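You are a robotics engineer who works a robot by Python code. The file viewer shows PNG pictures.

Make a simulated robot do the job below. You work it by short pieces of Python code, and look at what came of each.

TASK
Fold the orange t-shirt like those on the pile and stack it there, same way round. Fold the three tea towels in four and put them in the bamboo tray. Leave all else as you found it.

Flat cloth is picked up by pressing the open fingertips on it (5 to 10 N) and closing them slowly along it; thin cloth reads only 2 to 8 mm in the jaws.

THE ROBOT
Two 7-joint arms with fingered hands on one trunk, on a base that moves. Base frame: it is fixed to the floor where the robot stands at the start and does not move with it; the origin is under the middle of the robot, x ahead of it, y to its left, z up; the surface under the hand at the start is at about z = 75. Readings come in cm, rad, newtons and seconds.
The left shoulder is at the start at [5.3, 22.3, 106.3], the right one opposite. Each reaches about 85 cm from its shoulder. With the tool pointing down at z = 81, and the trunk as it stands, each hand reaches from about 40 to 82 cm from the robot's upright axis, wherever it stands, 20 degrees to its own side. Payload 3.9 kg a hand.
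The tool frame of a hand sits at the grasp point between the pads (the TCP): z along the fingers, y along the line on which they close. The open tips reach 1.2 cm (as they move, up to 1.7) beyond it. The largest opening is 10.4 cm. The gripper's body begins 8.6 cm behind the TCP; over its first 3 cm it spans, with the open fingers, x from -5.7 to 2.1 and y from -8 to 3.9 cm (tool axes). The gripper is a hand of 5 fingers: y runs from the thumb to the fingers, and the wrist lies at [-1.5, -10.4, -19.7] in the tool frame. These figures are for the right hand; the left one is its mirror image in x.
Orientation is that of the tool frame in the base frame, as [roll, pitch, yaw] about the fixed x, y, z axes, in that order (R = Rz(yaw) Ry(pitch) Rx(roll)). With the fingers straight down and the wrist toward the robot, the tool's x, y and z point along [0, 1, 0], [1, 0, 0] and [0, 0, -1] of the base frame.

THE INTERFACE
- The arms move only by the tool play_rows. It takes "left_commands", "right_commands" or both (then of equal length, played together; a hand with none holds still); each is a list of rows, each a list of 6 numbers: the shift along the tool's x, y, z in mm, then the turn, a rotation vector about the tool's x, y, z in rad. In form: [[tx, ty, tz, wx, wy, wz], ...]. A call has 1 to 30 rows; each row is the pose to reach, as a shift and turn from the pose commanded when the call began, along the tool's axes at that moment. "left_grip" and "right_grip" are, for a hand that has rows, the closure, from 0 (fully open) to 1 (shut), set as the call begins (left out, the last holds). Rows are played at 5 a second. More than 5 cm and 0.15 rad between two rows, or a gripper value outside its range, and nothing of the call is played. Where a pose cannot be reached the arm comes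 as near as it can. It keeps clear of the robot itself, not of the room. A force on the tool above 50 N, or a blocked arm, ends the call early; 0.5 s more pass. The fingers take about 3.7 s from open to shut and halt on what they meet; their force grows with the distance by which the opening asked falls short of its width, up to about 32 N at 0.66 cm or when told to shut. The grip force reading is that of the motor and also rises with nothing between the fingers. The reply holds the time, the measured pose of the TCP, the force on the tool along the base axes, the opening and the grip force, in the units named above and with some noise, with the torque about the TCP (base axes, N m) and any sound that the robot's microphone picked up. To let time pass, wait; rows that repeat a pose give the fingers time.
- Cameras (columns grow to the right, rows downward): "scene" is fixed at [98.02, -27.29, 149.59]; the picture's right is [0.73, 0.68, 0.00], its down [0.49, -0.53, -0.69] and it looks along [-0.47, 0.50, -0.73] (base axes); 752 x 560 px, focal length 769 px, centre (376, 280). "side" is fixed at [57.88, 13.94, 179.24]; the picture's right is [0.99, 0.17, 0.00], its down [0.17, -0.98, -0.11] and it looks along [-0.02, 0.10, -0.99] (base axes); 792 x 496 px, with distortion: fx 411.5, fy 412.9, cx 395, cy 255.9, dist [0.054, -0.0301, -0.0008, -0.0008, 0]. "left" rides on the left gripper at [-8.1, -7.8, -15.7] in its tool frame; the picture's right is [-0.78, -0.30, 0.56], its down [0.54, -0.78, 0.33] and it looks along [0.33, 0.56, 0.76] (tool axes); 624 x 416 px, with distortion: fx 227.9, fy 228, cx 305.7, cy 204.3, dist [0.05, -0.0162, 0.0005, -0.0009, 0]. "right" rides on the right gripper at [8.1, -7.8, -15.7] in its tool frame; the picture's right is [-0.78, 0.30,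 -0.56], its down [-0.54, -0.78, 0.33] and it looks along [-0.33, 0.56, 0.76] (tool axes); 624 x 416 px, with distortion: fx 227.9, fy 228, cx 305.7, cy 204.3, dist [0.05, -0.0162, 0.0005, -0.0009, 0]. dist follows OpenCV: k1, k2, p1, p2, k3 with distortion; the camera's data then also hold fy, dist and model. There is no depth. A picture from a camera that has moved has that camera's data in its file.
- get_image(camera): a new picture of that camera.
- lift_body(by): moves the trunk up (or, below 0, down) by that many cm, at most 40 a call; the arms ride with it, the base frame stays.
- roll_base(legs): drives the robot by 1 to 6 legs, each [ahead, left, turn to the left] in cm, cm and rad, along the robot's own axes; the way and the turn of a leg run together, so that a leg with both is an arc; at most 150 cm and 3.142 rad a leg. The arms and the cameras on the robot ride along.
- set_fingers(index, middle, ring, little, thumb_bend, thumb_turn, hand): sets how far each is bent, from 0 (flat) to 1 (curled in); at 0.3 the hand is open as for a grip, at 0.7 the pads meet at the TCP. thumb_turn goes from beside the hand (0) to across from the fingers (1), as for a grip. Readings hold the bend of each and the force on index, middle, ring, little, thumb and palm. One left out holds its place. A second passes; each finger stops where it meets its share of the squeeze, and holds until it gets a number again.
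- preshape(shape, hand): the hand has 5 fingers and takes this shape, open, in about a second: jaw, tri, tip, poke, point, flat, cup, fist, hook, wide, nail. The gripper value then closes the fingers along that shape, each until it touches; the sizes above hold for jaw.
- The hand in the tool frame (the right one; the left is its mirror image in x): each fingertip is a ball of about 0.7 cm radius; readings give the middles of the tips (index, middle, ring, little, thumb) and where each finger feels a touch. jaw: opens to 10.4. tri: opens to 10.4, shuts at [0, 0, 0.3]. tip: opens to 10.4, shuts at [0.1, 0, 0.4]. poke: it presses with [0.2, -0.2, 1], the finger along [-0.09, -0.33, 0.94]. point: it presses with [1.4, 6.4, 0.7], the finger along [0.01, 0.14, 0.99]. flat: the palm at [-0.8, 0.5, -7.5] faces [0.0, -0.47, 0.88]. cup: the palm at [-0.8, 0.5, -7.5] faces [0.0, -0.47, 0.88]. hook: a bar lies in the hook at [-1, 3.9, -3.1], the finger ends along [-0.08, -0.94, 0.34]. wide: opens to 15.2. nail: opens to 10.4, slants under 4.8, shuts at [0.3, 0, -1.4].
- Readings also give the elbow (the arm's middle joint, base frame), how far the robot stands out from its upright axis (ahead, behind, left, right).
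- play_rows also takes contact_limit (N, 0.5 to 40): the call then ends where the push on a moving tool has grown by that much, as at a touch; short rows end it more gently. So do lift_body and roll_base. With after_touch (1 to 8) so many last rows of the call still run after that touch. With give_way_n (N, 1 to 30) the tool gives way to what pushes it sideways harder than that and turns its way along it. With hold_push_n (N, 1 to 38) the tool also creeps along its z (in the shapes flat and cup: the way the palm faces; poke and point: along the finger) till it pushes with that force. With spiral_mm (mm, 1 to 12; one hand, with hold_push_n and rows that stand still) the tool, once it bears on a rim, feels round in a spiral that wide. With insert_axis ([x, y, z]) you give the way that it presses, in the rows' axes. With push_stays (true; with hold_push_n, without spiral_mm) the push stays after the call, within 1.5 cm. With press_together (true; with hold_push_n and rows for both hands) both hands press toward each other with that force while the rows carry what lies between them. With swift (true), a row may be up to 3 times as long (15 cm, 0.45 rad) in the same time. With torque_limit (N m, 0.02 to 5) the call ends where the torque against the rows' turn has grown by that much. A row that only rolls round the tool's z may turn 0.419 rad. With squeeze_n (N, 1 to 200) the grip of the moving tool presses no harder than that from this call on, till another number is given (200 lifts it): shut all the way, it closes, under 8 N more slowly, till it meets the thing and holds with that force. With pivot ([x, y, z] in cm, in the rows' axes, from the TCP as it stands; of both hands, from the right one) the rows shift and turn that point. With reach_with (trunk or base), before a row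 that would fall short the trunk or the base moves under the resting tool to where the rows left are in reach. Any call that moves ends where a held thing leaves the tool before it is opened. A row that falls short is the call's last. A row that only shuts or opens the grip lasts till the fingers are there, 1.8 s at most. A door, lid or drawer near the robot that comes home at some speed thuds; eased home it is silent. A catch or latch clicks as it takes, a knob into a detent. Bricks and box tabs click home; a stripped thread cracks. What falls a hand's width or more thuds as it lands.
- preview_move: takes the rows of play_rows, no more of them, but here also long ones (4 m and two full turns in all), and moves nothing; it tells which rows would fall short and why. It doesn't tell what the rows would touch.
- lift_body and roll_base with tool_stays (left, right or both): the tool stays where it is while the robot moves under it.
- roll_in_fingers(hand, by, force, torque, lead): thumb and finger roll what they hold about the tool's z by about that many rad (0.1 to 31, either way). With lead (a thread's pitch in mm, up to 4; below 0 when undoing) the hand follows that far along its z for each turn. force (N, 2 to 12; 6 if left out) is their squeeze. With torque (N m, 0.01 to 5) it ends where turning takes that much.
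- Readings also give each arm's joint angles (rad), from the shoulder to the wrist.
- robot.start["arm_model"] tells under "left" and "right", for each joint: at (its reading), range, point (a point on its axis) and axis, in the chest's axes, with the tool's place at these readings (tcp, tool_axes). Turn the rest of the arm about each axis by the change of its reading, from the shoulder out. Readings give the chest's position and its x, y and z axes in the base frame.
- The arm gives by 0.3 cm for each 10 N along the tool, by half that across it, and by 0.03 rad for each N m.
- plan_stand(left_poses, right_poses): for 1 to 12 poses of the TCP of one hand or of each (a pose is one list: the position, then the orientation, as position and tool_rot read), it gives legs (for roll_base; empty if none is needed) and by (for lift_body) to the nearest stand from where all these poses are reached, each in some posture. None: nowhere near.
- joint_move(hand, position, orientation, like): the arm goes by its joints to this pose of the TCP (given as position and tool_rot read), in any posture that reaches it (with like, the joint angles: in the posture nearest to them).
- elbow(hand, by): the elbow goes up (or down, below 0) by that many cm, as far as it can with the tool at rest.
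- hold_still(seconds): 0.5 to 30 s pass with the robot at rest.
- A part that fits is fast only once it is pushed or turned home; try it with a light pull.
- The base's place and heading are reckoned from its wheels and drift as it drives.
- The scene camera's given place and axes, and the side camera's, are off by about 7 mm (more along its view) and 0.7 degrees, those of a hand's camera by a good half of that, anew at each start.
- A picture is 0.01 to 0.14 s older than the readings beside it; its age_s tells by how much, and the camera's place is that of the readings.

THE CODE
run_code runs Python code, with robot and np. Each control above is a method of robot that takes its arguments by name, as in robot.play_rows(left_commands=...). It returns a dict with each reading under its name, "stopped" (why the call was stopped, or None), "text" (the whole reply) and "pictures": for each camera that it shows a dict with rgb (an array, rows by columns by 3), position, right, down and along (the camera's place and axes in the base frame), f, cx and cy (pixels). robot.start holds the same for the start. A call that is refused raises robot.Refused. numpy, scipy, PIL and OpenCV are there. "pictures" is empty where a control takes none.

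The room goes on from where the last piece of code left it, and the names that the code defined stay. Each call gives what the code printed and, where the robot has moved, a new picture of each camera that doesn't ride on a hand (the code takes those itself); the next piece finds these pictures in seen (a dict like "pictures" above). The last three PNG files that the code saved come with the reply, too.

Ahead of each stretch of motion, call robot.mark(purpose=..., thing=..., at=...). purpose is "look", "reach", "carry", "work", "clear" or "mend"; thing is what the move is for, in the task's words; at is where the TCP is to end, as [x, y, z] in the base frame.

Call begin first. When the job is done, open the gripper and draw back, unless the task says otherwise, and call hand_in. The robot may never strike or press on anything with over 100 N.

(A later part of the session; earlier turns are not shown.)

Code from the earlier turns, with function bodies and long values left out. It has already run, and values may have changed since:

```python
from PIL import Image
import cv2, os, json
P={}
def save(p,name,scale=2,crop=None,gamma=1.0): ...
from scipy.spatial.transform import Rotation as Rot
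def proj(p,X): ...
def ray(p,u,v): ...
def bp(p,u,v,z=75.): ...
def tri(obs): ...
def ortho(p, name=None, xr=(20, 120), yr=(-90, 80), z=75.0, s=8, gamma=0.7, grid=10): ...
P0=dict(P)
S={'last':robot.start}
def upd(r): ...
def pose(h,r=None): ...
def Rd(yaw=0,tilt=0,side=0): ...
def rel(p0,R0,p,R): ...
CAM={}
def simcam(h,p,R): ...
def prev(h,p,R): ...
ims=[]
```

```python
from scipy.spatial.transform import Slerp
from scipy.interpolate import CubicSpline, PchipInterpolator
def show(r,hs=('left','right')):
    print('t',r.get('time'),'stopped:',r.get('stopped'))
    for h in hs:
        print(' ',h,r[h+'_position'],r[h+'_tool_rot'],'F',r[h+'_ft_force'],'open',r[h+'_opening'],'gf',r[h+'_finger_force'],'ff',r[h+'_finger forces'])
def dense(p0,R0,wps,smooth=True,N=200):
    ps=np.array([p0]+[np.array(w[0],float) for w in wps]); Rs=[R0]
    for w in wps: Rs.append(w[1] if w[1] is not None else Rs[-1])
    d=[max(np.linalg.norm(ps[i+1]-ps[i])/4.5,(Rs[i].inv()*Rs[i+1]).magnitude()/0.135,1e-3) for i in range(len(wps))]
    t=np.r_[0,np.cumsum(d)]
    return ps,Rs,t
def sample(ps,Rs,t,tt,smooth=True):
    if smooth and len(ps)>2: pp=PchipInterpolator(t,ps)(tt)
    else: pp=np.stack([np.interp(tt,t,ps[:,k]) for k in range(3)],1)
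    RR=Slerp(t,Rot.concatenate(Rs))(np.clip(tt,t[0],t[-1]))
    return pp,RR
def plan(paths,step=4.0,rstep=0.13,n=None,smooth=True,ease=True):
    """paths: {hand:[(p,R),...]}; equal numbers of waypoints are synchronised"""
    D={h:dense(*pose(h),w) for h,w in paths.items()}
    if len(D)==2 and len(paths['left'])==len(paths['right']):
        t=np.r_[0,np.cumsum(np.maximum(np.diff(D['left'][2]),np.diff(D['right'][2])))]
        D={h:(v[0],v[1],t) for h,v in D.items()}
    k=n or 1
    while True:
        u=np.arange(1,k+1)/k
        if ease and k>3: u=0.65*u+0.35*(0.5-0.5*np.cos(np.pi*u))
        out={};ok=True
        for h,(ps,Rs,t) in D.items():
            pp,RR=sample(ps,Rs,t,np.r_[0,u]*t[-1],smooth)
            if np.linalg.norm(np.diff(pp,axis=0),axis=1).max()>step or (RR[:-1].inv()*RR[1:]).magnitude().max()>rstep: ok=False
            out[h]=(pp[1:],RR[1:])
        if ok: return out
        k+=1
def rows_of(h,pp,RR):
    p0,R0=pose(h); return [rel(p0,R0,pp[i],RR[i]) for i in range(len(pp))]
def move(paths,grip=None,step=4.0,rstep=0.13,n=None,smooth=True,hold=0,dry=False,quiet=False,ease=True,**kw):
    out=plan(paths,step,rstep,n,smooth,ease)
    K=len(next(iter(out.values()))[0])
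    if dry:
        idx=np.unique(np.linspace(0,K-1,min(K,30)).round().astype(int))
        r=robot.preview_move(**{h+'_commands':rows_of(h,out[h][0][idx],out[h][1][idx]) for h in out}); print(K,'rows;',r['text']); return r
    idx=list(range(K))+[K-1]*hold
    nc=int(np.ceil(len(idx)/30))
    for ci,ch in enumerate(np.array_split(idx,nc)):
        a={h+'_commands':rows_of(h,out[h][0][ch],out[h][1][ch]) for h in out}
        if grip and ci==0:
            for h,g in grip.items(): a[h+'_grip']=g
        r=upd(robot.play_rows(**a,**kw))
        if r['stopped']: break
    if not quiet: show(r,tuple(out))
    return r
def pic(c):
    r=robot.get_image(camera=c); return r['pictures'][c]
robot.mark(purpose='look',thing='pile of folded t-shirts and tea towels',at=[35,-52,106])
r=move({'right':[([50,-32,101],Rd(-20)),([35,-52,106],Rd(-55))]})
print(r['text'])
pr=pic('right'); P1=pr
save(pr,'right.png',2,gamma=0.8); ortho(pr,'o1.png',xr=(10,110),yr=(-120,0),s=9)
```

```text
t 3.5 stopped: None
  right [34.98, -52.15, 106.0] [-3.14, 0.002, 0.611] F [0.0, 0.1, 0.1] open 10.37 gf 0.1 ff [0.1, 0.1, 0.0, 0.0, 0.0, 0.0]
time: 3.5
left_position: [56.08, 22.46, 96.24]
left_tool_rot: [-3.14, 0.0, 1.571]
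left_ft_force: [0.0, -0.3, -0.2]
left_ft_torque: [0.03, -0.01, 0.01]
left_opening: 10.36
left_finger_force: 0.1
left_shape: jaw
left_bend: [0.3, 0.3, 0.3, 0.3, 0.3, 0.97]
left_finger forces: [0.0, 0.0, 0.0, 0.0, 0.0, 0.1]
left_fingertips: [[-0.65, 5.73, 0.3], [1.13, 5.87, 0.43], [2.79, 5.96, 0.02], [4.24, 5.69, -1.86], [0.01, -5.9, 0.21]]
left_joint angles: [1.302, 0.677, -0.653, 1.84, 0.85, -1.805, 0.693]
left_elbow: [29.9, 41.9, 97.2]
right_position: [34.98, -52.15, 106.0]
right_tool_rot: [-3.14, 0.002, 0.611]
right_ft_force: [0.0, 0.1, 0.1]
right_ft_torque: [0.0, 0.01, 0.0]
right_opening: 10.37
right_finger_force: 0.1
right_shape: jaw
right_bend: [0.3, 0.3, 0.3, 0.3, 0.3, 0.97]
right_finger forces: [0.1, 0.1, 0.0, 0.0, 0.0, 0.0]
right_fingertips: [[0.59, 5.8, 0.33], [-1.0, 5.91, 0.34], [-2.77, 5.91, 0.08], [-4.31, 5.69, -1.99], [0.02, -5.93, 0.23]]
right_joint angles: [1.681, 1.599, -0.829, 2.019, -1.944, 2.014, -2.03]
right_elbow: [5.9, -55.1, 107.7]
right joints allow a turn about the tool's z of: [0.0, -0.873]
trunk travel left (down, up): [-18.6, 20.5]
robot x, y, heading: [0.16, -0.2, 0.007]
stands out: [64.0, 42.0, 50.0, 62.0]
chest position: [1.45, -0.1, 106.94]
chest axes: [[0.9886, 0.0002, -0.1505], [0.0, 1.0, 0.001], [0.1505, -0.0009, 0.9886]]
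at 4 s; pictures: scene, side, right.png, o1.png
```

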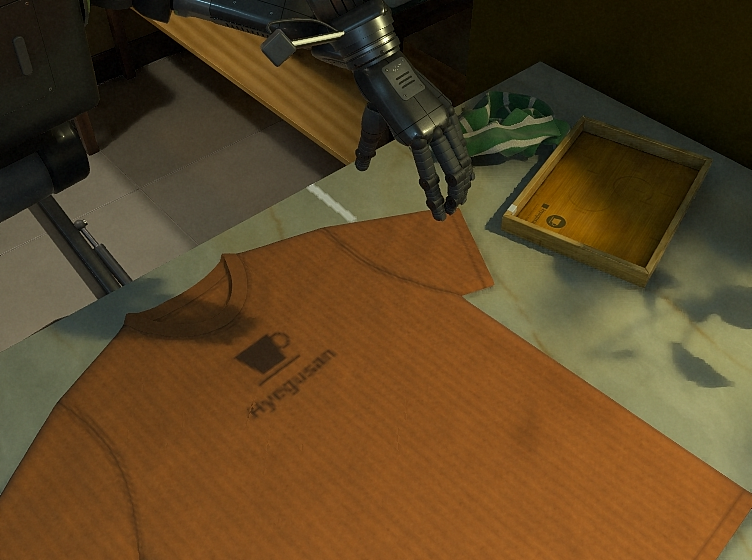

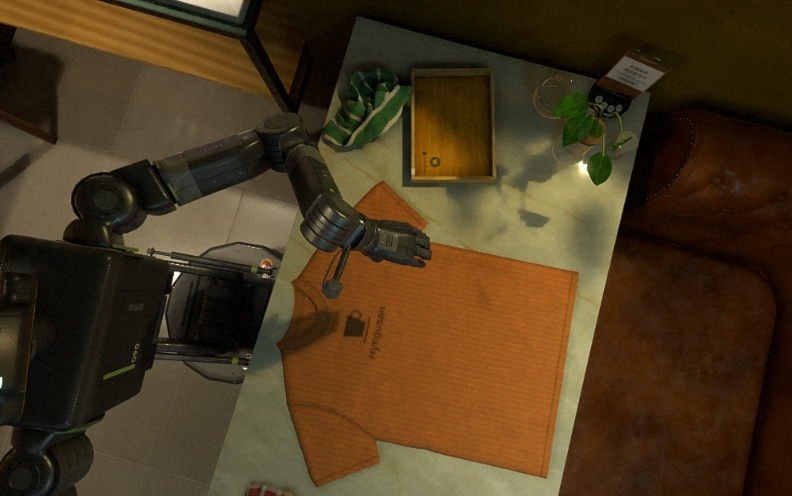

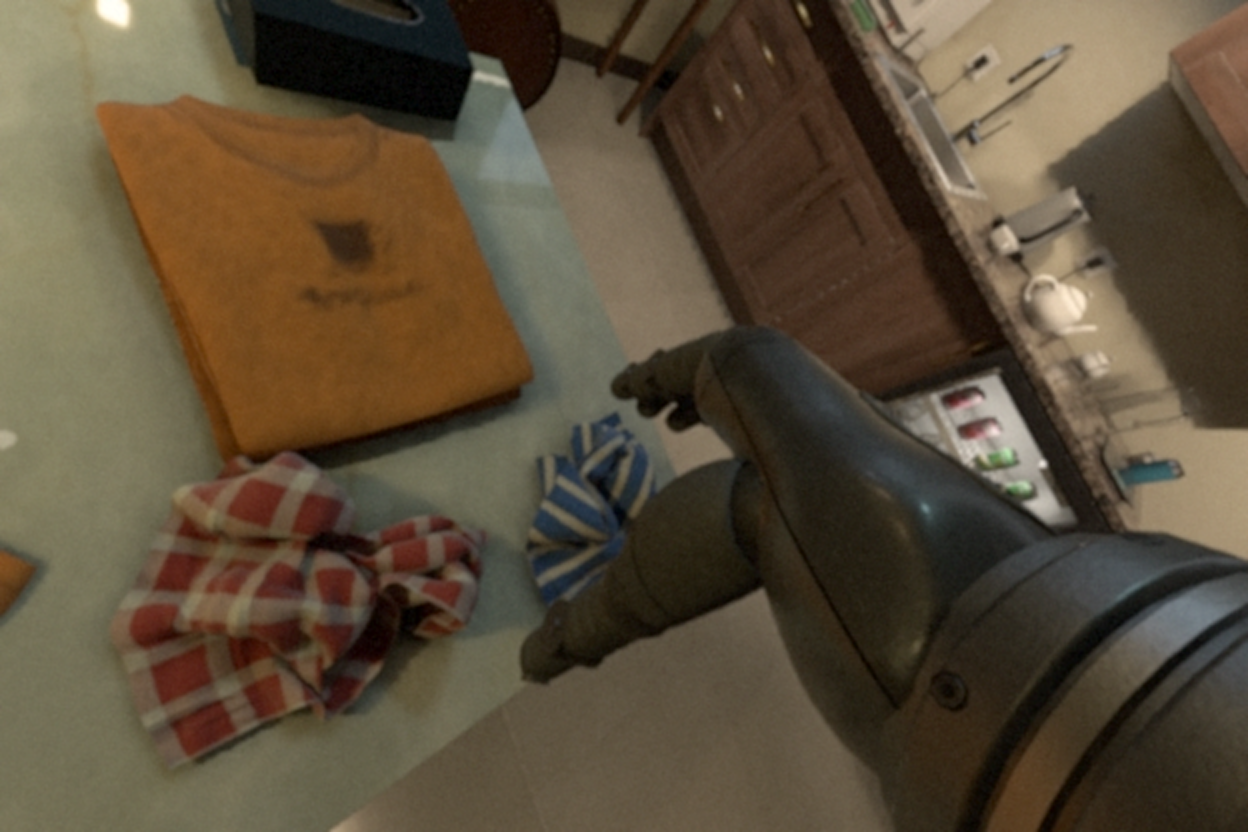

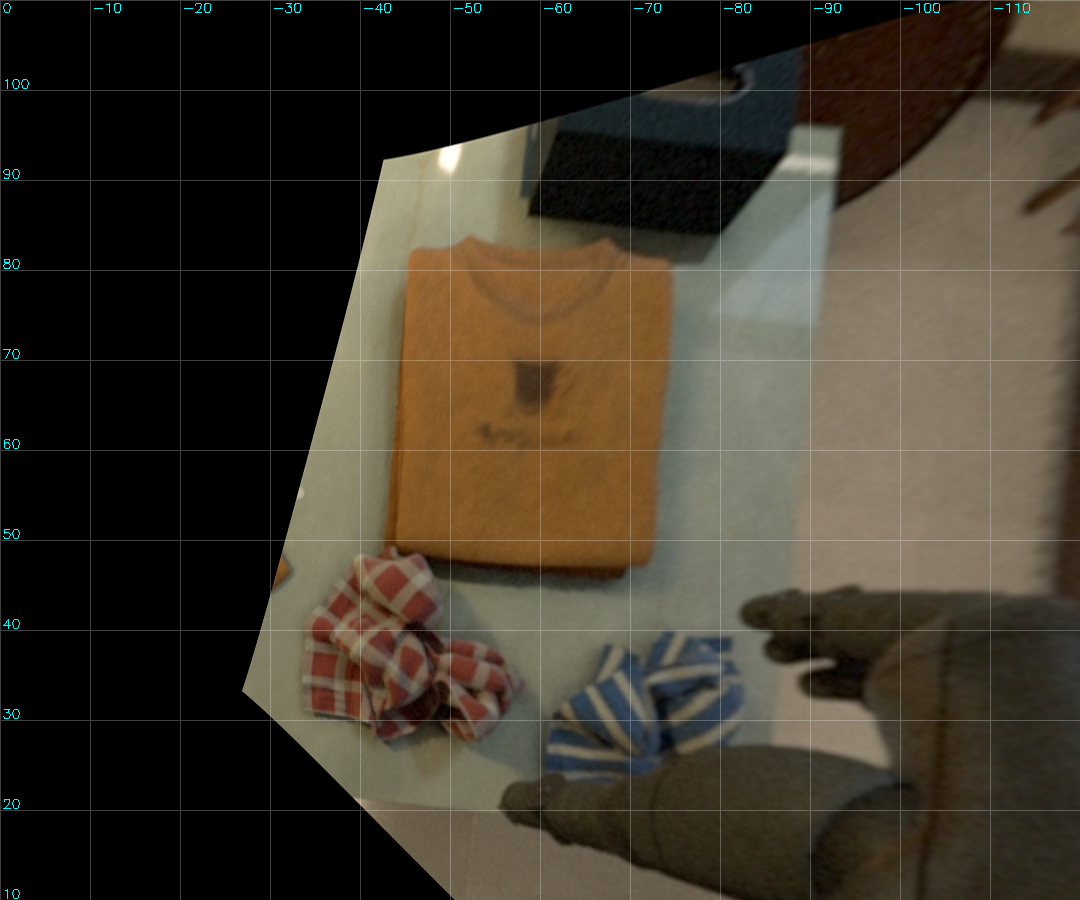

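```python
def PO(p,R): return [float(v) for v in p]+[float(v) for v in R.as_euler('xyz')]
def stand(L=None,Rr=None):
    a={}
    if L: a['left_poses']=[PO(*x) for x in L]
    if Rr: a['right_poses']=[PO(*x) for x in Rr]
    r=robot.plan_stand(**a); return r
for x in [80,86,92,99]:
    print(x,prev('left',[x,17,76],Rd(0)))
for p,R in [([99,17,76],Rd(0)),([99,17,76],Rd(-45)),([99,17,76],Rd(0,30)),([99,-9,76],Rd(0)),([99,28,76],Rd(0))]:
    r=stand(L=[(p,R)]); print(p,r['text'])
r=stand(L=[([99,17,76],Rd(0))],Rr=[([36,19,76],Rd(0))]);print(r)
r=stand(L=[([36,-7,76],Rd(0))],Rr=[([99,-9,76],Rd(0))]);print(r)
for p in [[36,19,76],[36,-7,76],[36,-15,76]]:
    print(p,prev('right',p,Rd(0)),prev('left',p,Rd(0)))
save(seen['side'],'side.png',3,crop=(0,180,400,496),gamma=0.5)
save(seen['scene'],'scene.png',3,crop=(0,0,400,360),gamma=0.5)
```

```text
80 left hand would fall short: row 1 (row 1: the arm is stretched; short by 2.3 cm and 0.0 rad; the last pose is in reach with the trunk moved by -15.0 cm; with reach_with the robot looks for a place from which the rows are in reach)
left fingertips at the last pose, as now bent (base frame): [[85.7, 16.5, 75.9], [85.8, 18.2, 75.8], [85.9, 19.9, 76.2], [85.6, 21.4, 78.1], [74.0, 17.1, 76.0]]
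86 left hand would fall short: row 1 (row 1: the arm is stretched; short by 8.9 cm and 0.0 rad; the last pose is in reach with the trunk moved by -15.0 cm; with reach_with the robot looks for a place from which the rows are in reach)
left fingertips at the last pose, as now bent (base frame): [[91.7, 16.5, 75.9], [91.8, 18.2, 75.8], [91.9, 19.9, 76.2], [91.6, 21.4, 78.1], [80.0, 17.1, 76.0]]
92 left hand would fall short: row 1 (row 1: the arm is stretched; short by 15.1 cm and 0.0 rad; no clear posture reaches the last pose from here; it does with the base 20.0 cm ahead and 0.0 to the left; with reach_with the robot looks for a place from which the rows are in reach)
left fingertips at the last pose, as now bent (base frame): [[97.7, 16.5, 75.9], [97.8, 18.2, 75.8], [97.9, 19.9, 76.2], [97.6, 21.4, 78.1], [86.0, 17.1, 76.0]]
99 left hand would fall short: row 1 (row 1: the arm is stretched; short by 22.3 cm and 0.0 rad; no clear posture reaches the last pose from here; it does with the base 20.0 cm ahead and 0.0 to the left and the trunk moved by -15.0; with reach_with the robot looks for a place from which the rows are in reach)
left fingertips at the last pose, as now bent (base frame): [[104.7, 16.5, 75.9], [104.8, 18.2, 75.8], [104.9, 19.9, 76.2], [104.6, 21.4, 78.1], [93.0, 17.1, 76.0]]
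[99, 17, 76] legs: [[30.0, 0.0, 0.0], [0.0, 0.0, -0.262]]
by: 10.0
[99, 17, 76] legs: [[22.5, 22.5, 0.0], [0.0, 0.0, -1.047]]
by: 10.0
[99, 17, 76] legs: [[30.0, 0.0, 0.0], [0.0, 0.0, -0.262]]
by: 10.0
[99, -9, 76] legs: [[22.5, -22.5, 0.0], [0.0, 0.0, -0.524]]
by: 10.0
[99, 28, 76] legs: [[22.5, 22.5, 0.0], [0.0, 0.0, -1.047]]
by: 10.0
{'stopped': None, 'text': 'legs: [[15.0, 30.0, 0.0], [0.0, 0.0, -1.047]]\nby: 0.0', 'legs': [[15.0, 30.0, 0.0], [0.0, 0.0, -1.047]], 'by': 0.0, 'pictures': {}}
{'stopped': None, 'text': 'legs: [[15.0, -7.5, 0.0], [0.0, 0.0, 1.047]]\nby: 10.0', 'legs': [[15.0, -7.5, 0.0], [0.0, 0.0, 1.047]], 'by': 10.0, 'pictures': {}}
[36, 19, 76] right hand would fall short: row 1 (row 1: joint 4, 6 at its end (1 is at the shoulder); short by 53.1 cm and 0.646 rad; another posture of the arm reaches the last pose; with reach_with the robot looks for a place from which the rows are in reach)
right fingertips at the last pose, as now bent (base frame): [[41.8, 19.7, 75.8], [41.9, 18.0, 75.7], [41.9, 16.3, 76.1], [41.7, 14.8, 78.0], [30.1, 19.1, 75.9]] left hand would fall short: row 1 (row 1: joint 4 at its end (1 is at the shoulder); short by 1.8 cm and 0.0 rad; the last pose is in reach with the trunk moved by 5.0 cm; with reach_with the robot looks for a place from which the rows are in reach)
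left fingertips at the last pose, as now bent (base frame): [[41.7, 18.5, 75.8], [41.8, 20.2, 75.7], [41.9, 21.9, 76.1], [41.6, 23.4, 78.0], [30.0, 19.1, 75.8]]
[36, -7, 76] right hand would fall short: row 1 (row 1: joint 4 at its end (1 is at the shoulder); short by 33.3 cm and 0.593 rad; another posture of the arm reaches the last pose; with reach_with the robot looks for a place from which the rows are in reach)
right fingertips at the last pose, as now bent (base frame): [[41.8, -6.3, 75.8], [41.9, -8.0, 75.7], [41.9, -9.7, 76.1], [41.7, -11.2, 78.0], [30.1, -6.9, 75.9]] every row is in reach
left fingertips at the last pose, as now bent (base frame): [[41.7, -7.5, 75.8], [41.8, -5.8, 75.7], [41.9, -4.1, 76.1], [41.6, -2.6, 78.0], [30.0, -6.9, 75.8]]
[36, -15, 76] right hand would fall short: row 1 (row 1: joint 4 at its end (1 is at the shoulder); short by 27.1 cm and 0.541 rad; another posture of the arm reaches the last pose; with reach_with the robot looks for a place from which the rows are in reach)
right fingertips at the last pose, as now bent (base frame): [[41.8, -14.3, 75.8], [41.9, -16.0, 75.7], [41.9, -17.7, 76.1], [41.7, -19.2, 78.0], [30.1, -14.9, 75.9]] every row is in reach
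left fingertips at the last pose, as now bent (base frame): [[41.7, -15.5, 75.8], [41.8, -13.8, 75.7], [41.9, -12.1, 76.1], [41.6, -10.6, 78.0], [30.0, -14.9, 75.8]]
at 4 s; pictures: scene, side, side.png, scene.png
```

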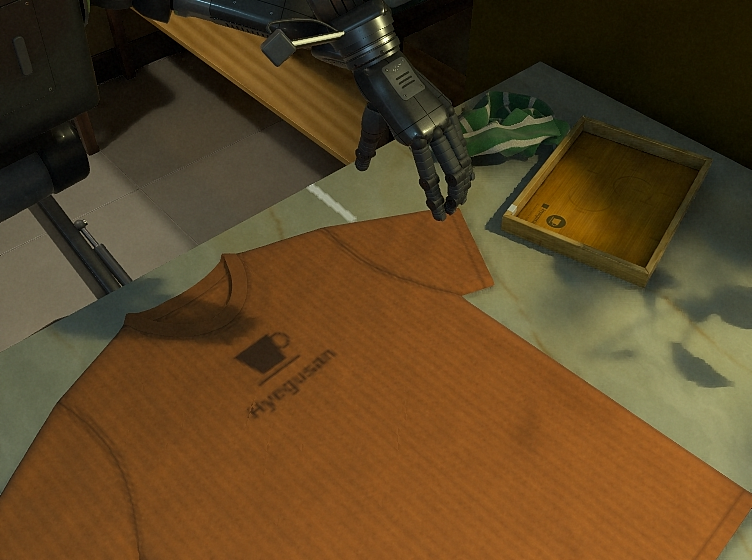

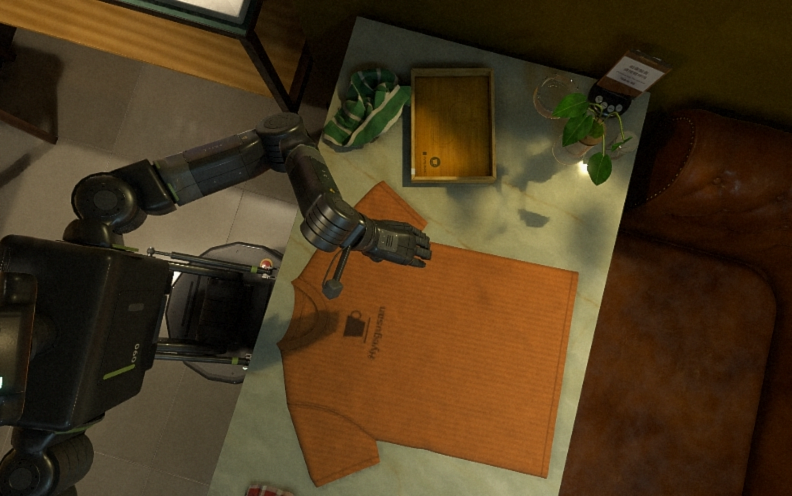

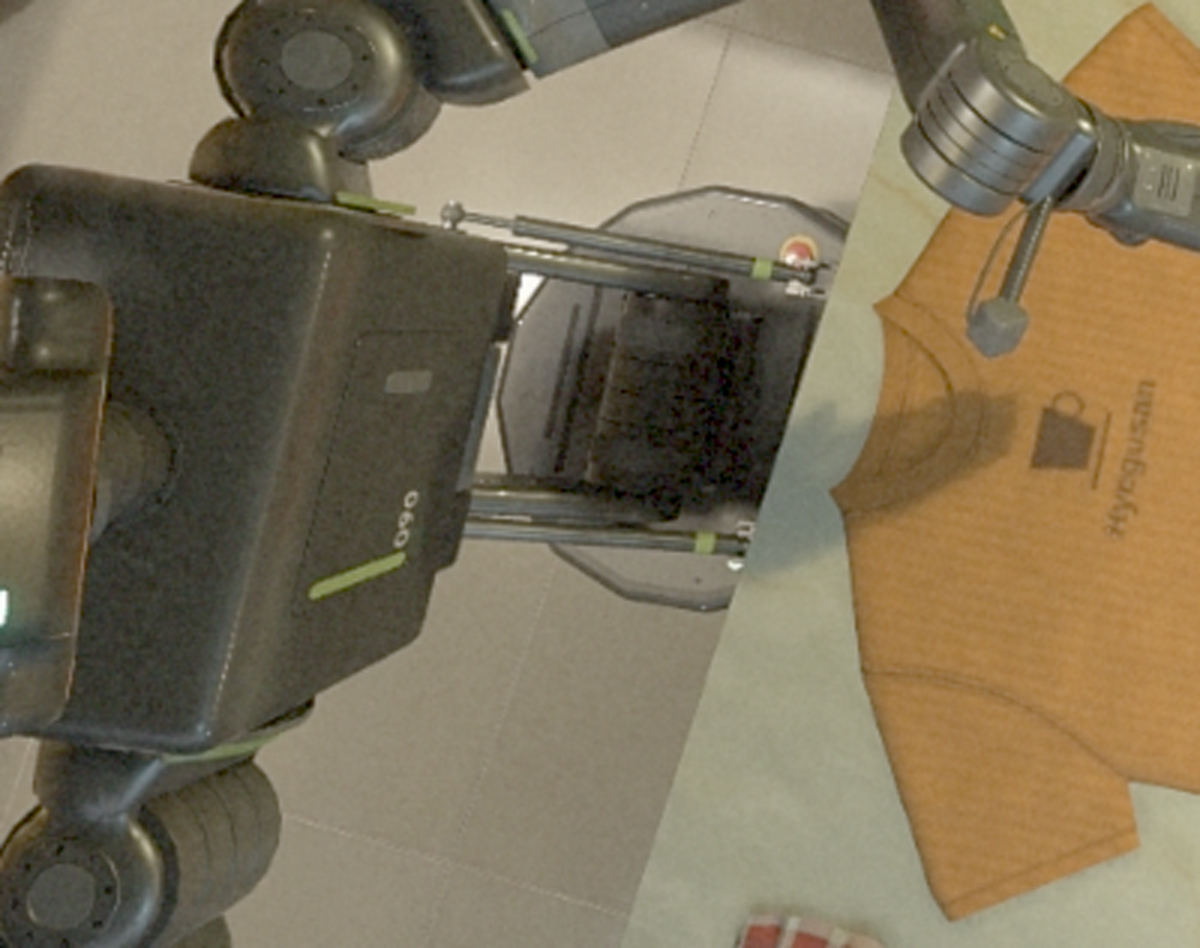

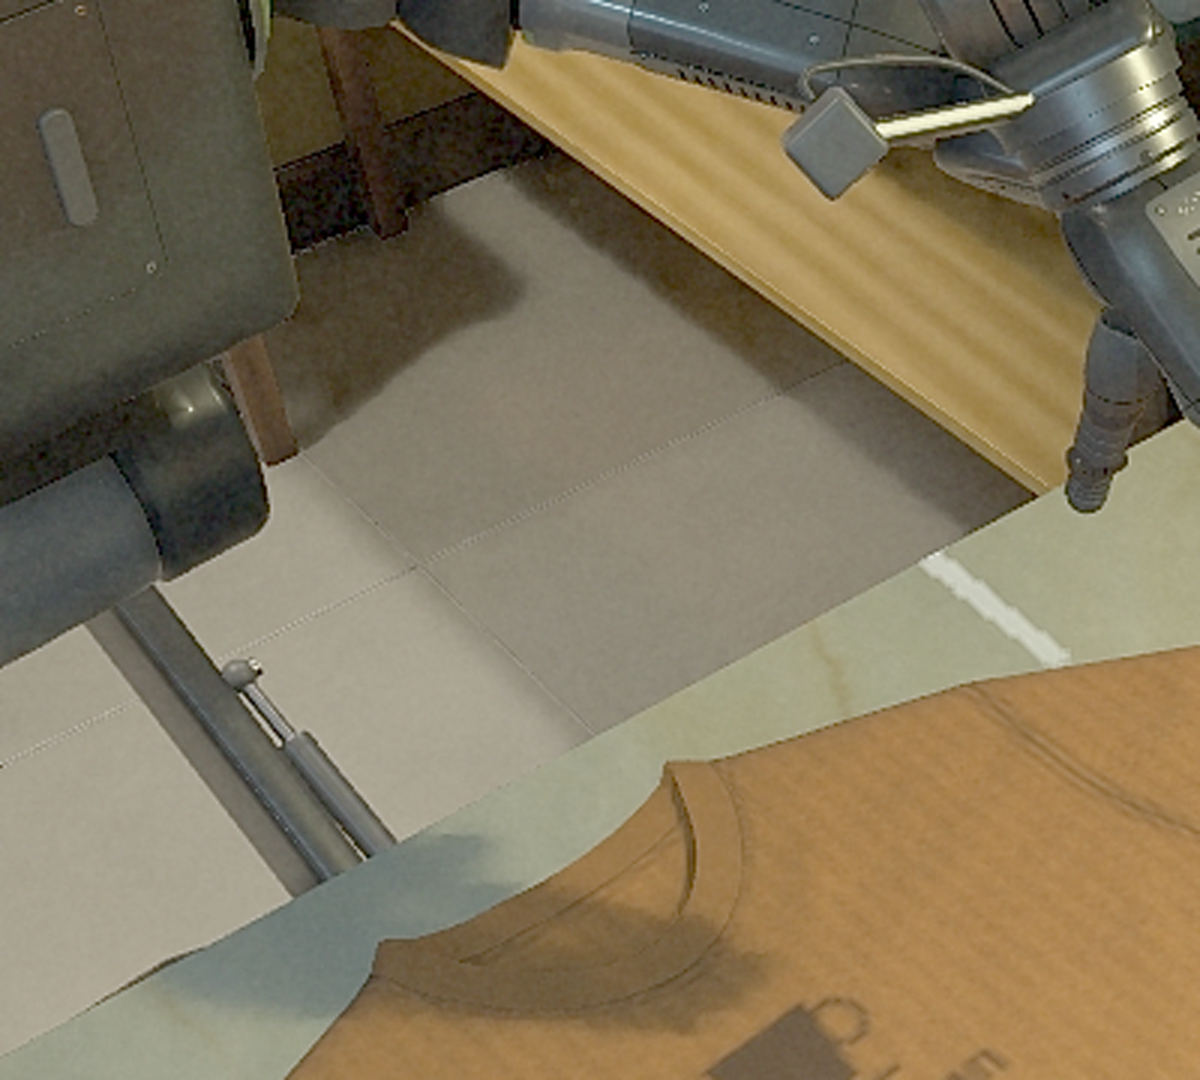

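```python
sc,sd=seen['scene'],seen['side']
print('ball',tri([(sc,80,224),(sd,150.7,251)]))
print('chest low corner',tri([(sc,98,102),(sd,168,262)]))
print('chest slot',tri([(sc,23,56),(sd,136,307)]))
print('neck L',tri([(sc,222,254),(sd,292,281.5)]),'neck R',tri([(sc,126,314),(sd,277.5,344)]))
print('estop at z=25',bp(sd,266,264,25),bp(sd,266,264,35),'base edge',bp(sd,166,310,20),bp(sd,238,242,20),bp(sd,236,383,20))
print('cabinet',bp(sc,352,163,0),bp(sc,133,8,0), bp(sd,293,108,0),bp(sd,247,37,80),bp(sd,247,37,100),bp(sd,247,37,110))
AM=robot.start['arm_model']
def fk(h,q):
    m=AM[h]; R=np.eye(3); t=np.zeros(3); ax=[];pt=[]
    for i in range(7):
        a=np.array(m['axis'][i]); p=np.array(m['point'][i])
        ax.append(R@a); pt.append(R@p+t)
        Ri=Rot.from_rotvec(a/np.linalg.norm(a)*(q[i]-m['at'][i])).as_matrix()
        t=t+R@(p-Ri@p); R=R@Ri
    return R@np.array(m['tcp'])+t, R@np.array(m['tool_axes']).T, np.array(ax),np.array(pt)
def chest(r=None):
    r=r or S['last']; return np.array(r['chest position']), np.array(r['chest axes']).T
c,C=chest()
for h in ['left','right']:
    p,R,ax,pt=fk(h,S['last'][h+'_joint angles']); print(h,C@p+c,Rot.from_matrix(C@R).as_euler('xyz'),C@pt[3]+c)
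save(P1,'right.png',4,crop=(30,20,300,250),gamma=0.7)
save(P0['right'],'right0.png',5,crop=(330,270,470,416),gamma=0.7)
```

```text
ball (array([-22.00727694,  16.02910213,  46.04571781]), [array([0.3, 0. ]), array([-0.2,  0.2])])
chest low corner (array([ 7.93489491, 13.62059516, 89.07181517]), [array([0.5, 0.1]), array([-0.3,  0.3])])
chest slot (array([ 11.00276444,   4.6972344 , 101.26817418]), [array([-1.1, -0.2]), array([ 0.6, -0.4])])
neck L (array([31.39871062, 13.87922788, 75.02019322]), [array([1.3, 0.1]), array([-0.6,  0.5])]) neck R (array([31.11186171, -1.67209338, 75.38454991]), [array([0.5, 0. ]), array([-0.2,  0.2])])
estop at z=25 [ 8.08510954 18.82909703 25.        ] [11.31351271 18.51211719 35.        ] base edge [-26.83615788  -4.38319355  20.        ] [-5.81588398 25.5307116  20.        ] [  4.67296874 -26.3342094   20.        ]
cabinet [-37.5688945  108.55522278   0.        ] [-171.79205442  120.99563414    0.        ] [-1.87896661 90.62182902  0.        ] [10.02585274 72.43557313 80.        ] [ 19.66997754  60.64686432 100.        ] [ 24.49203994  54.75250991 110.        ]
left [55.79097094 22.37370372 96.41927044] [ 3.14131930e+00 -1.97455009e-03  1.56814776e+00] [29.81789404 41.76380043 97.26297531]
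right [ 34.6926598  -52.20870342 106.12778502] [-3.14044667e+00  4.45127453e-04  6.11116169e-01] [  5.7416422  -55.21413141 107.66774635]
at 4 s; pictures: right.png, right0.png
```

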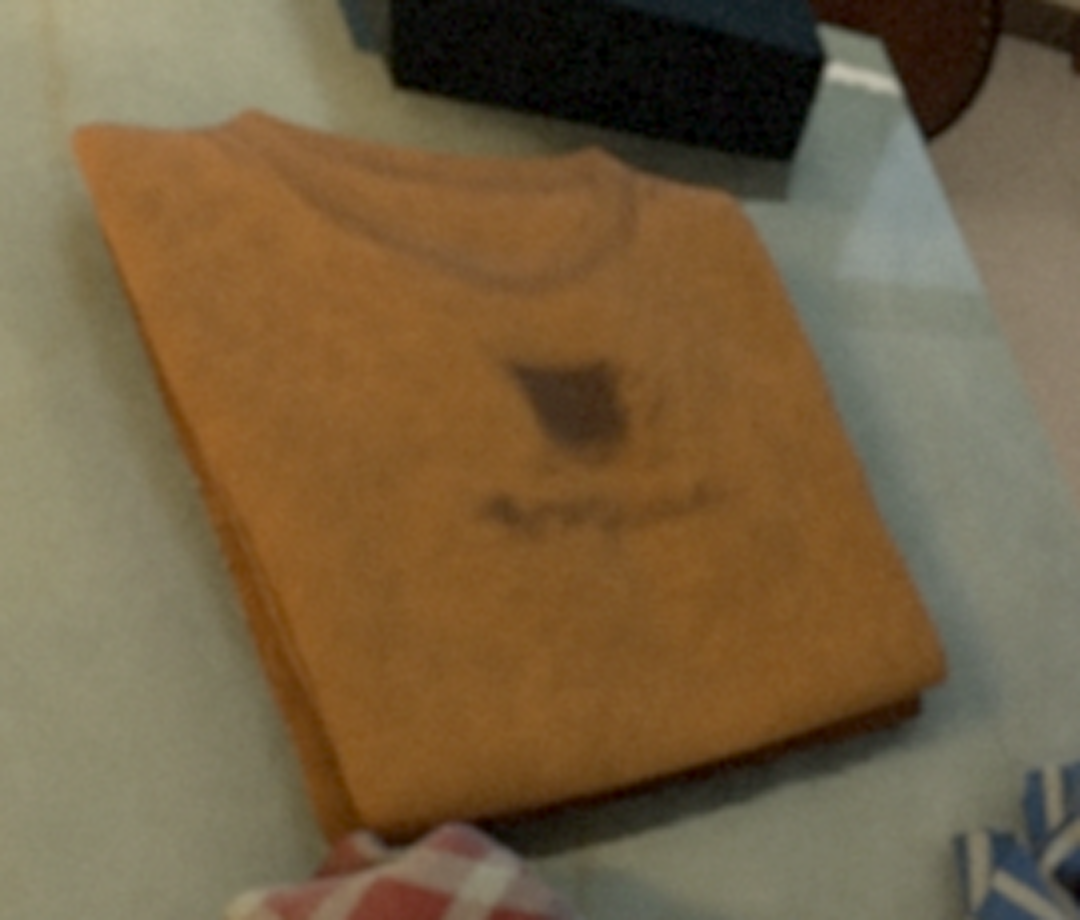

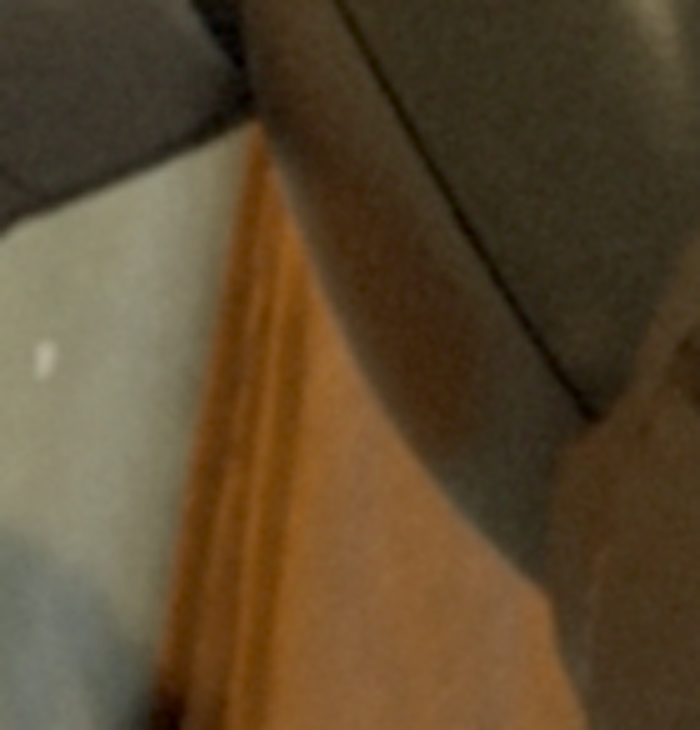

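```python
def line3(p1,a1,b1,p2,a2,b2):
    n=np.cross(ray(p2,*a2),ray(p2,*b2)); out=[]
    for a in (a1,b1):
        d=ray(p1,*a); t=((p2['position']-p1['position'])@n)/(d@n); out.append(p1['position']+t*d)
    return out
print('yellow edge',line3(sd,(0,25),(265,97),sc,(133,8),(345,165)))
for z in [0,20,40,60,75]: print(z,bp(sd,0,25,z).round(0),bp(sd,265,97,z).round(0),bp(sc,133,8,z).round(0),bp(sc,345,165,z).round(0))
print('table corners',bp(sd,357,17),bp(sd,650,93),bp(sc,541,62))
print('tray',[tri([(sc,*a),(sd,*b)]) for a,b in [((584,117),(411,68)),((712,160),(494,68)),((650,277),(496,182)),((501,216),(411,182))]])
save(sd,'side.png',4,crop=(100,0,420,200),gamma=0.5)
save(sc,'scene.png',3,crop=(400,30,752,320),gamma=0.6)
save(sd,'side2.png',6,crop=(310,50,510,200),gamma=0.6)
```

```text
yellow edge [array([-107.18138745,   90.60953512,   29.3626324 ]), array([-4.43530628, 81.72435174, 26.33778951])]
0 [-140.  106.    0.] [-15.  93.   0.] [-172.  121.    0.] [-38. 106.   0.]
20 [-117.   95.   20.] [-7. 85. 20.] [-136.  101.   20.] [-20.  88.  20.]
40 [-95.  85.  40.] [ 1. 76. 40.] [-100.   81.   40.] [-2. 71. 40.]
60 [-73.  75.  60.] [ 9. 67. 60.] [-64.  62.  60.] [16. 53. 60.]
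75 [-57.  67.  75.] [15. 60. 75.] [-37.  47.  75.] [30. 39. 75.]
table corners [35.25467303 86.01935419 75.        ] [114.34097462  77.89525465  75.        ] [35.19125964 85.12990863 75.        ]
tray [(array([51.66523083, 73.31663284, 76.85674782]), [array([ 1.9, -0.3]), array([-1. ,  0.7])]), (array([72.55488508, 76.25736491, 77.49906699]), [array([ 4.1, -0.8]), array([-2.1,  1.3])]), (array([77.75663769, 46.96346282, 77.95017937]), [array([ 1.6, -0.2]), array([-0.8,  0.4])]), (array([56.73002377, 43.37188939, 78.03484758]), [array([ 1.5, -0.1]), array([-0.7,  0.5])])]
at 4 s; pictures: side.png, scene.png, side2.png
```

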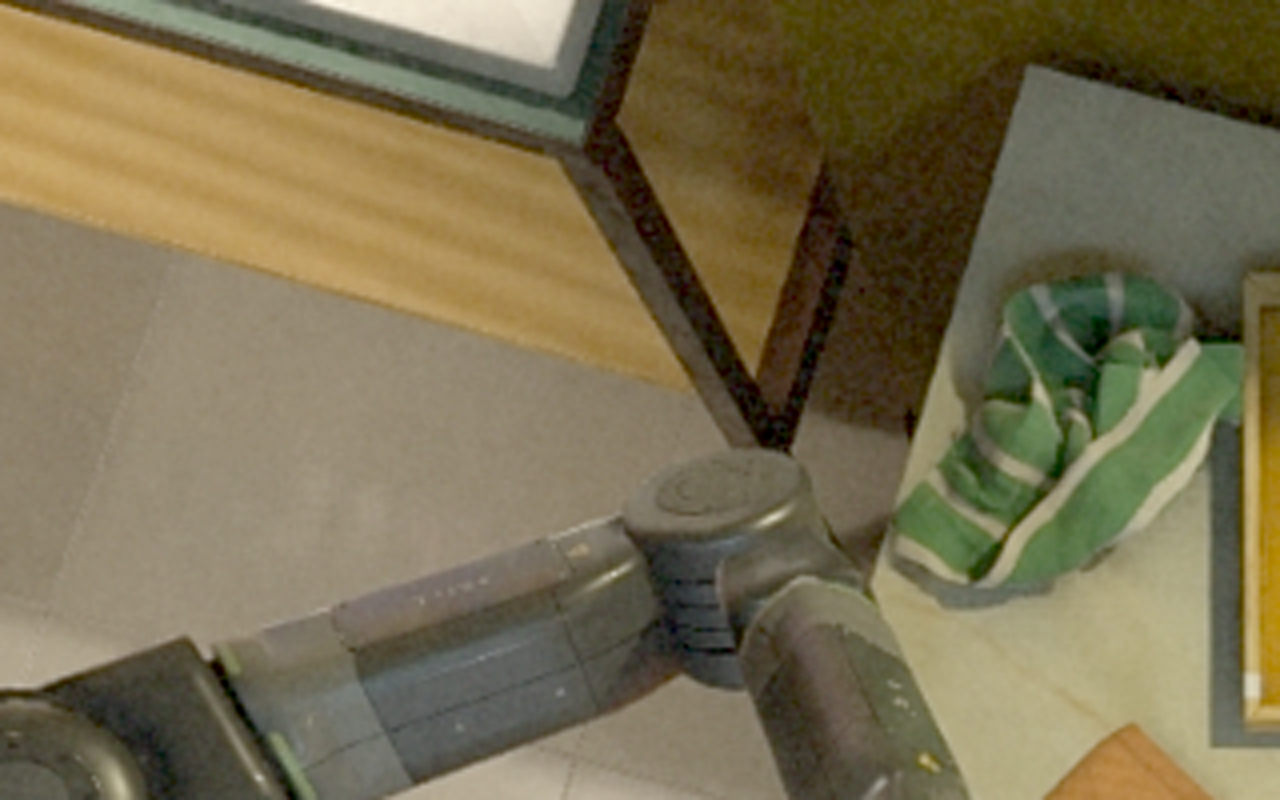

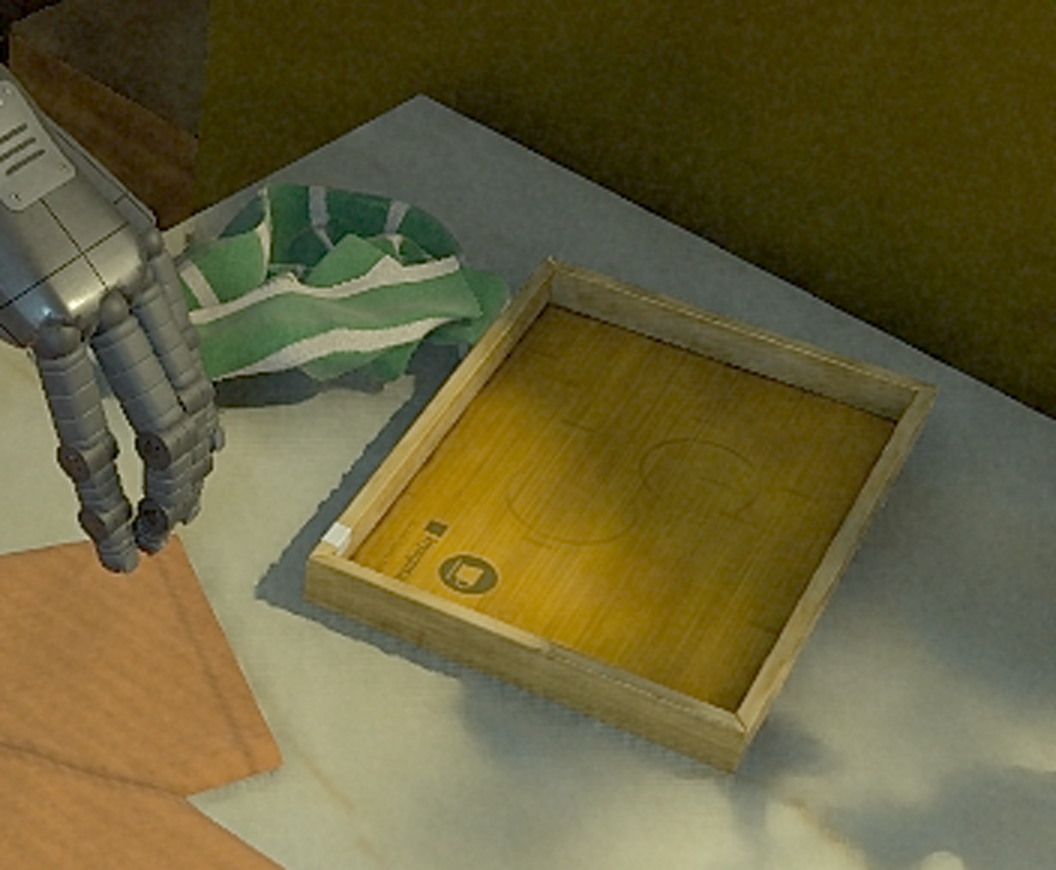

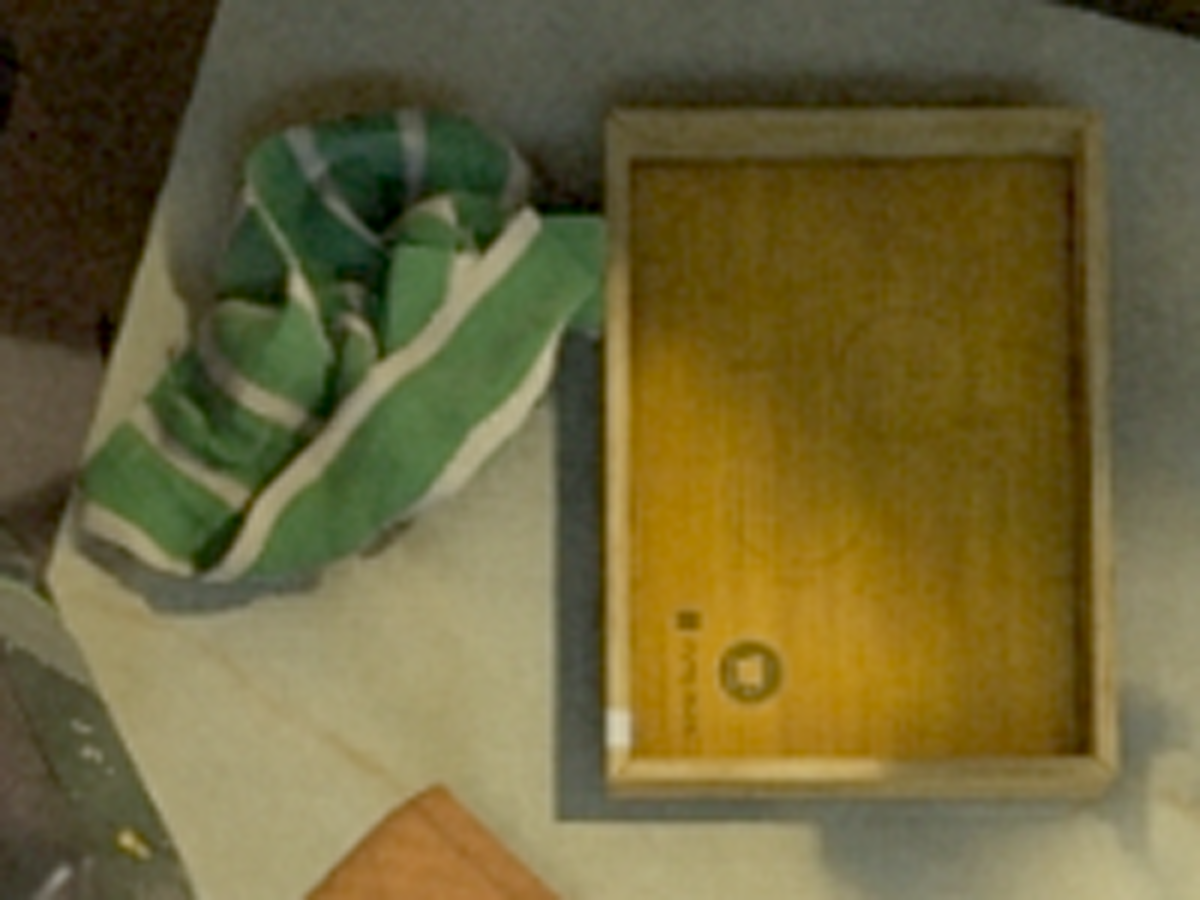

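```python
from scipy.optimize import least_squares
def chest_at(bx,by,hd,lift=0):
    pitch=max(0.0,0.152-0.012*lift)
    c=np.array([-2.5+27*np.sin(pitch),0,106.9+lift]); C=Rot.from_euler('y',pitch).as_matrix()
    Z=Rot.from_euler('z',hd,degrees=True).as_matrix()
    return Z@c+[bx,by,0], Z@C
Q0={h:np.array(robot.start[h+'_joint angles']) for h in ['left','right']}
def ik(h,p,R,ch,q0=None,iters=60):
    c,C=ch; pt=C.T@(np.array(p)-c); Rt=C.T@R.as_matrix()
    lo,hi=np.array(AM[h]['range']).T; q=np.array(Q0[h] if q0 is None else q0,float)
    for it in range(iters):
        P,Rm,ax,pts=fk(h,q)
        e=np.r_[(pt-P)/30,Rot.from_matrix(Rt@Rm.T).as_rotvec()]
        J=np.vstack([np.cross(ax,P-pts).T/30,ax.T])
        m=np.minimum(q-lo,hi-q); g=np.where(m<0.5,(0.5-m)*np.sign((lo+hi)/2-q),0)
        Jp=J.T@np.linalg.inv(J@J.T+1e-3*np.eye(6))
        dq=Jp@e+(np.eye(7)-Jp@J)@(0.5*g)*(it<iters-8)
        s=np.abs(dq).max()
        if s>0.3: dq*=0.3/s
        q=np.clip(q+dq,lo+0.02,hi-0.02)
        if s<2e-3 and np.linalg.norm(e)<3e-3: break
    P,Rm,ax,pts=fk(h,q)
    err=np.linalg.norm(pt-P)+30*Rot.from_matrix(Rt@Rm.T).magnitude()
    m=np.minimum(q-lo,hi-q)
    return dict(q=q,err=err,margin=m.min(),j=int(m.argmin())+1,elbow=C@pts[3]+c,wrist=C@pts[5]+c,wc=pts[5],ec=pts[3])
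def iks(h,p,R,ch,q0=None):
    o=ik(h,p,R,ch,q0); return f"e{o['err']:.1f} m{o['margin']:.2f}(j{o['j']}) wc{o['wc'].round(0)} elb{o['elbow'].round(0)}"
for st in [(18,18,-60,8),(18,24,-60,8),(20,12,-45,8),(15,25,-70,5)]:
    ch=chest_at(*st); print(st)
    for yaw,side in [(-30,0),(-45,0),(-60,0),(-60,-20),(-75,-25),(-90,-30),(-90,-40)]:
        print('  L',yaw,side,iks('left',[98,-9.4,76],Rd(yaw,0,side),ch))
    for yaw in [0,-30,-60,-90]:
        print('  R',yaw,iks('right',[36,-7,76],Rd(yaw),ch))
print(Rd(0,0,-20).apply([0,0,1]))
```

```text
(18, 18, -60, 8)
  L -30 0 e0.0 m0.47(j4) wc[ 56.  52. -16.] elb[ 67.  16. 102.]
  L -45 0 e0.0 m0.31(j4) wc[ 55.  54. -16.] elb[ 67.  15. 103.]
  L -60 0 e2.2 m0.32(j4) wc[ 54.  56. -16.] elb[ 67.  16. 103.]
  L -60 -20 e8.1 m0.02(j4) wc[ 52.  59. -17.] elb[ 67.  14. 105.]
  L -75 -25 e13.3 m0.02(j4) wc[ 52.  60. -15.] elb[ 68.  15. 106.]
  L -90 -30 e18.6 m0.02(j4) wc[ 52.  61. -13.] elb[ 68.  15. 107.]
  L -90 -40 e20.2 m0.38(j4) wc[ 51.  61. -15.] elb[ 68.  19. 103.]
  R 0 e0.0 m0.25(j5) wc[ 29.  -7. -18.] elb[ -1. -23.  96.]
  R -30 e0.0 m0.09(j5) wc[ 24.  -3. -18.] elb[ 10. -26. 108.]
  R -60 e0.0 m0.34(j5) wc[ 22.   2. -18.] elb[ 17. -23. 109.]
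  R -90 e0.0 m0.26(j2) wc[ 23.   7. -18.] elb[ 21. -20. 110.]
(18, 24, -60, 8)
  L -30 0 e3.3 m0.32(j4) wc[ 59.  47. -16.] elb[ 66.  18. 104.]
  L -45 0 e4.4 m0.32(j4) wc[ 58.  49. -17.] elb[ 66.  19. 103.]
  L -60 0 e6.3 m0.32(j4) wc[ 57.  50. -16.] elb[ 66.  19. 103.]
  L -60 -20 e11.1 m0.33(j4) wc[ 55.  54. -17.] elb[ 67.  21. 102.]
  L -75 -25 e16.1 m0.32(j4) wc[ 55.  55. -15.] elb[ 67.  21. 103.]
  L -90 -30 e21.1 m0.32(j4) wc[ 55.  57. -13.] elb[ 68.  22. 104.]
  L -90 -40 e24.0 m0.32(j4) wc[ 54.  58. -13.] elb[ 68.  22. 104.]
  R 0 e0.0 m0.41(j5) wc[ 34. -10. -17.] elb[ -2. -20. 102.]
  R -30 e0.0 m0.11(j5) wc[ 30.  -6. -18.] elb[  3. -21. 105.]
  R -60 e0.0 m0.30(j5) wc[ 27.  -1. -18.] elb[ 13. -19. 110.]
  R -90 e0.0 m0.37(j6) wc[ 28.   4. -18.] elb[ 17. -17. 110.]
(20, 12, -45, 8)
  L -30 0 e0.0 m0.40(j4) wc[ 62.  39. -16.] elb[ 66.  15. 102.]
  L -45 0 e0.1 m0.09(j4) wc[ 62.  41. -16.] elb[ 66.  12. 105.]
  L -60 0 e2.8 m0.32(j4) wc[ 61.  43. -16.] elb[ 67.  16. 103.]
  L -60 -20 e8.4 m0.32(j4) wc[ 59.  46. -17.] elb[ 67.  17. 102.]
  L -75 -25 e13.3 m0.32(j4) wc[ 59.  47. -15.] elb[ 67.  17. 103.]
  L -90 -30 e18.5 m0.32(j4) wc[ 59.  48. -13.] elb[ 67.  18. 104.]
  L -90 -40 e21.8 m0.32(j4) wc[ 59.  49. -13.] elb[ 68.  18. 104.]
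  R 0 e5.6 m0.02(j5) wc[ 20. -11. -18.] elb[  6. -32.  95.]
  R -30 e0.0 m0.07(j5) wc[ 17.  -6. -18.] elb[ 27. -30. 109.]
  R -60 e0.0 m0.24(j6) wc[ 16.  -1. -18.] elb[ 31. -26. 109.]
  R -90 e0.0 m0.24(j2) wc[ 18.   4. -18.] elb[ 34. -23. 110.]
(15, 25, -70, 5)
  L -30 0 e0.6 m0.02(j4) wc[ 53.  60. -11.] elb[ 64.  12. 104.]
  L -45 0 e2.0 m0.02(j4) wc[ 51.  62. -12.] elb[ 65.  13. 104.]
  L -60 0 e4.3 m0.02(j4) wc[ 50.  63. -12.] elb[ 65.  13. 104.]
  L -60 -20 e10.4 m0.02(j4) wc[ 48.  66. -12.] elb[ 66.  15. 104.]
  L -75 -25 e15.9 m0.02(j4) wc[ 47.  67. -11.] elb[ 67.  16. 105.]
  L -90 -30 e21.5 m0.02(j4) wc[46. 68. -8.] elb[ 67.  16. 106.]
  L -90 -40 e22.3 m0.39(j4) wc[ 44.  68. -12.] elb[ 67.  21. 100.]
  R 0 e0.0 m0.49(j7) wc[ 36.  -2. -13.] elb[ -2. -18. 105.]
  R -30 e0.0 m0.30(j5) wc[ 32.   1. -13.] elb[  1. -18. 105.]
  R -60 e0.0 m0.40(j5) wc[ 29.   6. -14.] elb[  8. -16. 108.]
  R -90 e0.0 m0.25(j2) wc[ 28.  11. -14.] elb[ 12. -14. 107.]
[ 0.         -0.34202014 -0.93969262]
at 4 s; pictures: none, as the robot has not moved
```

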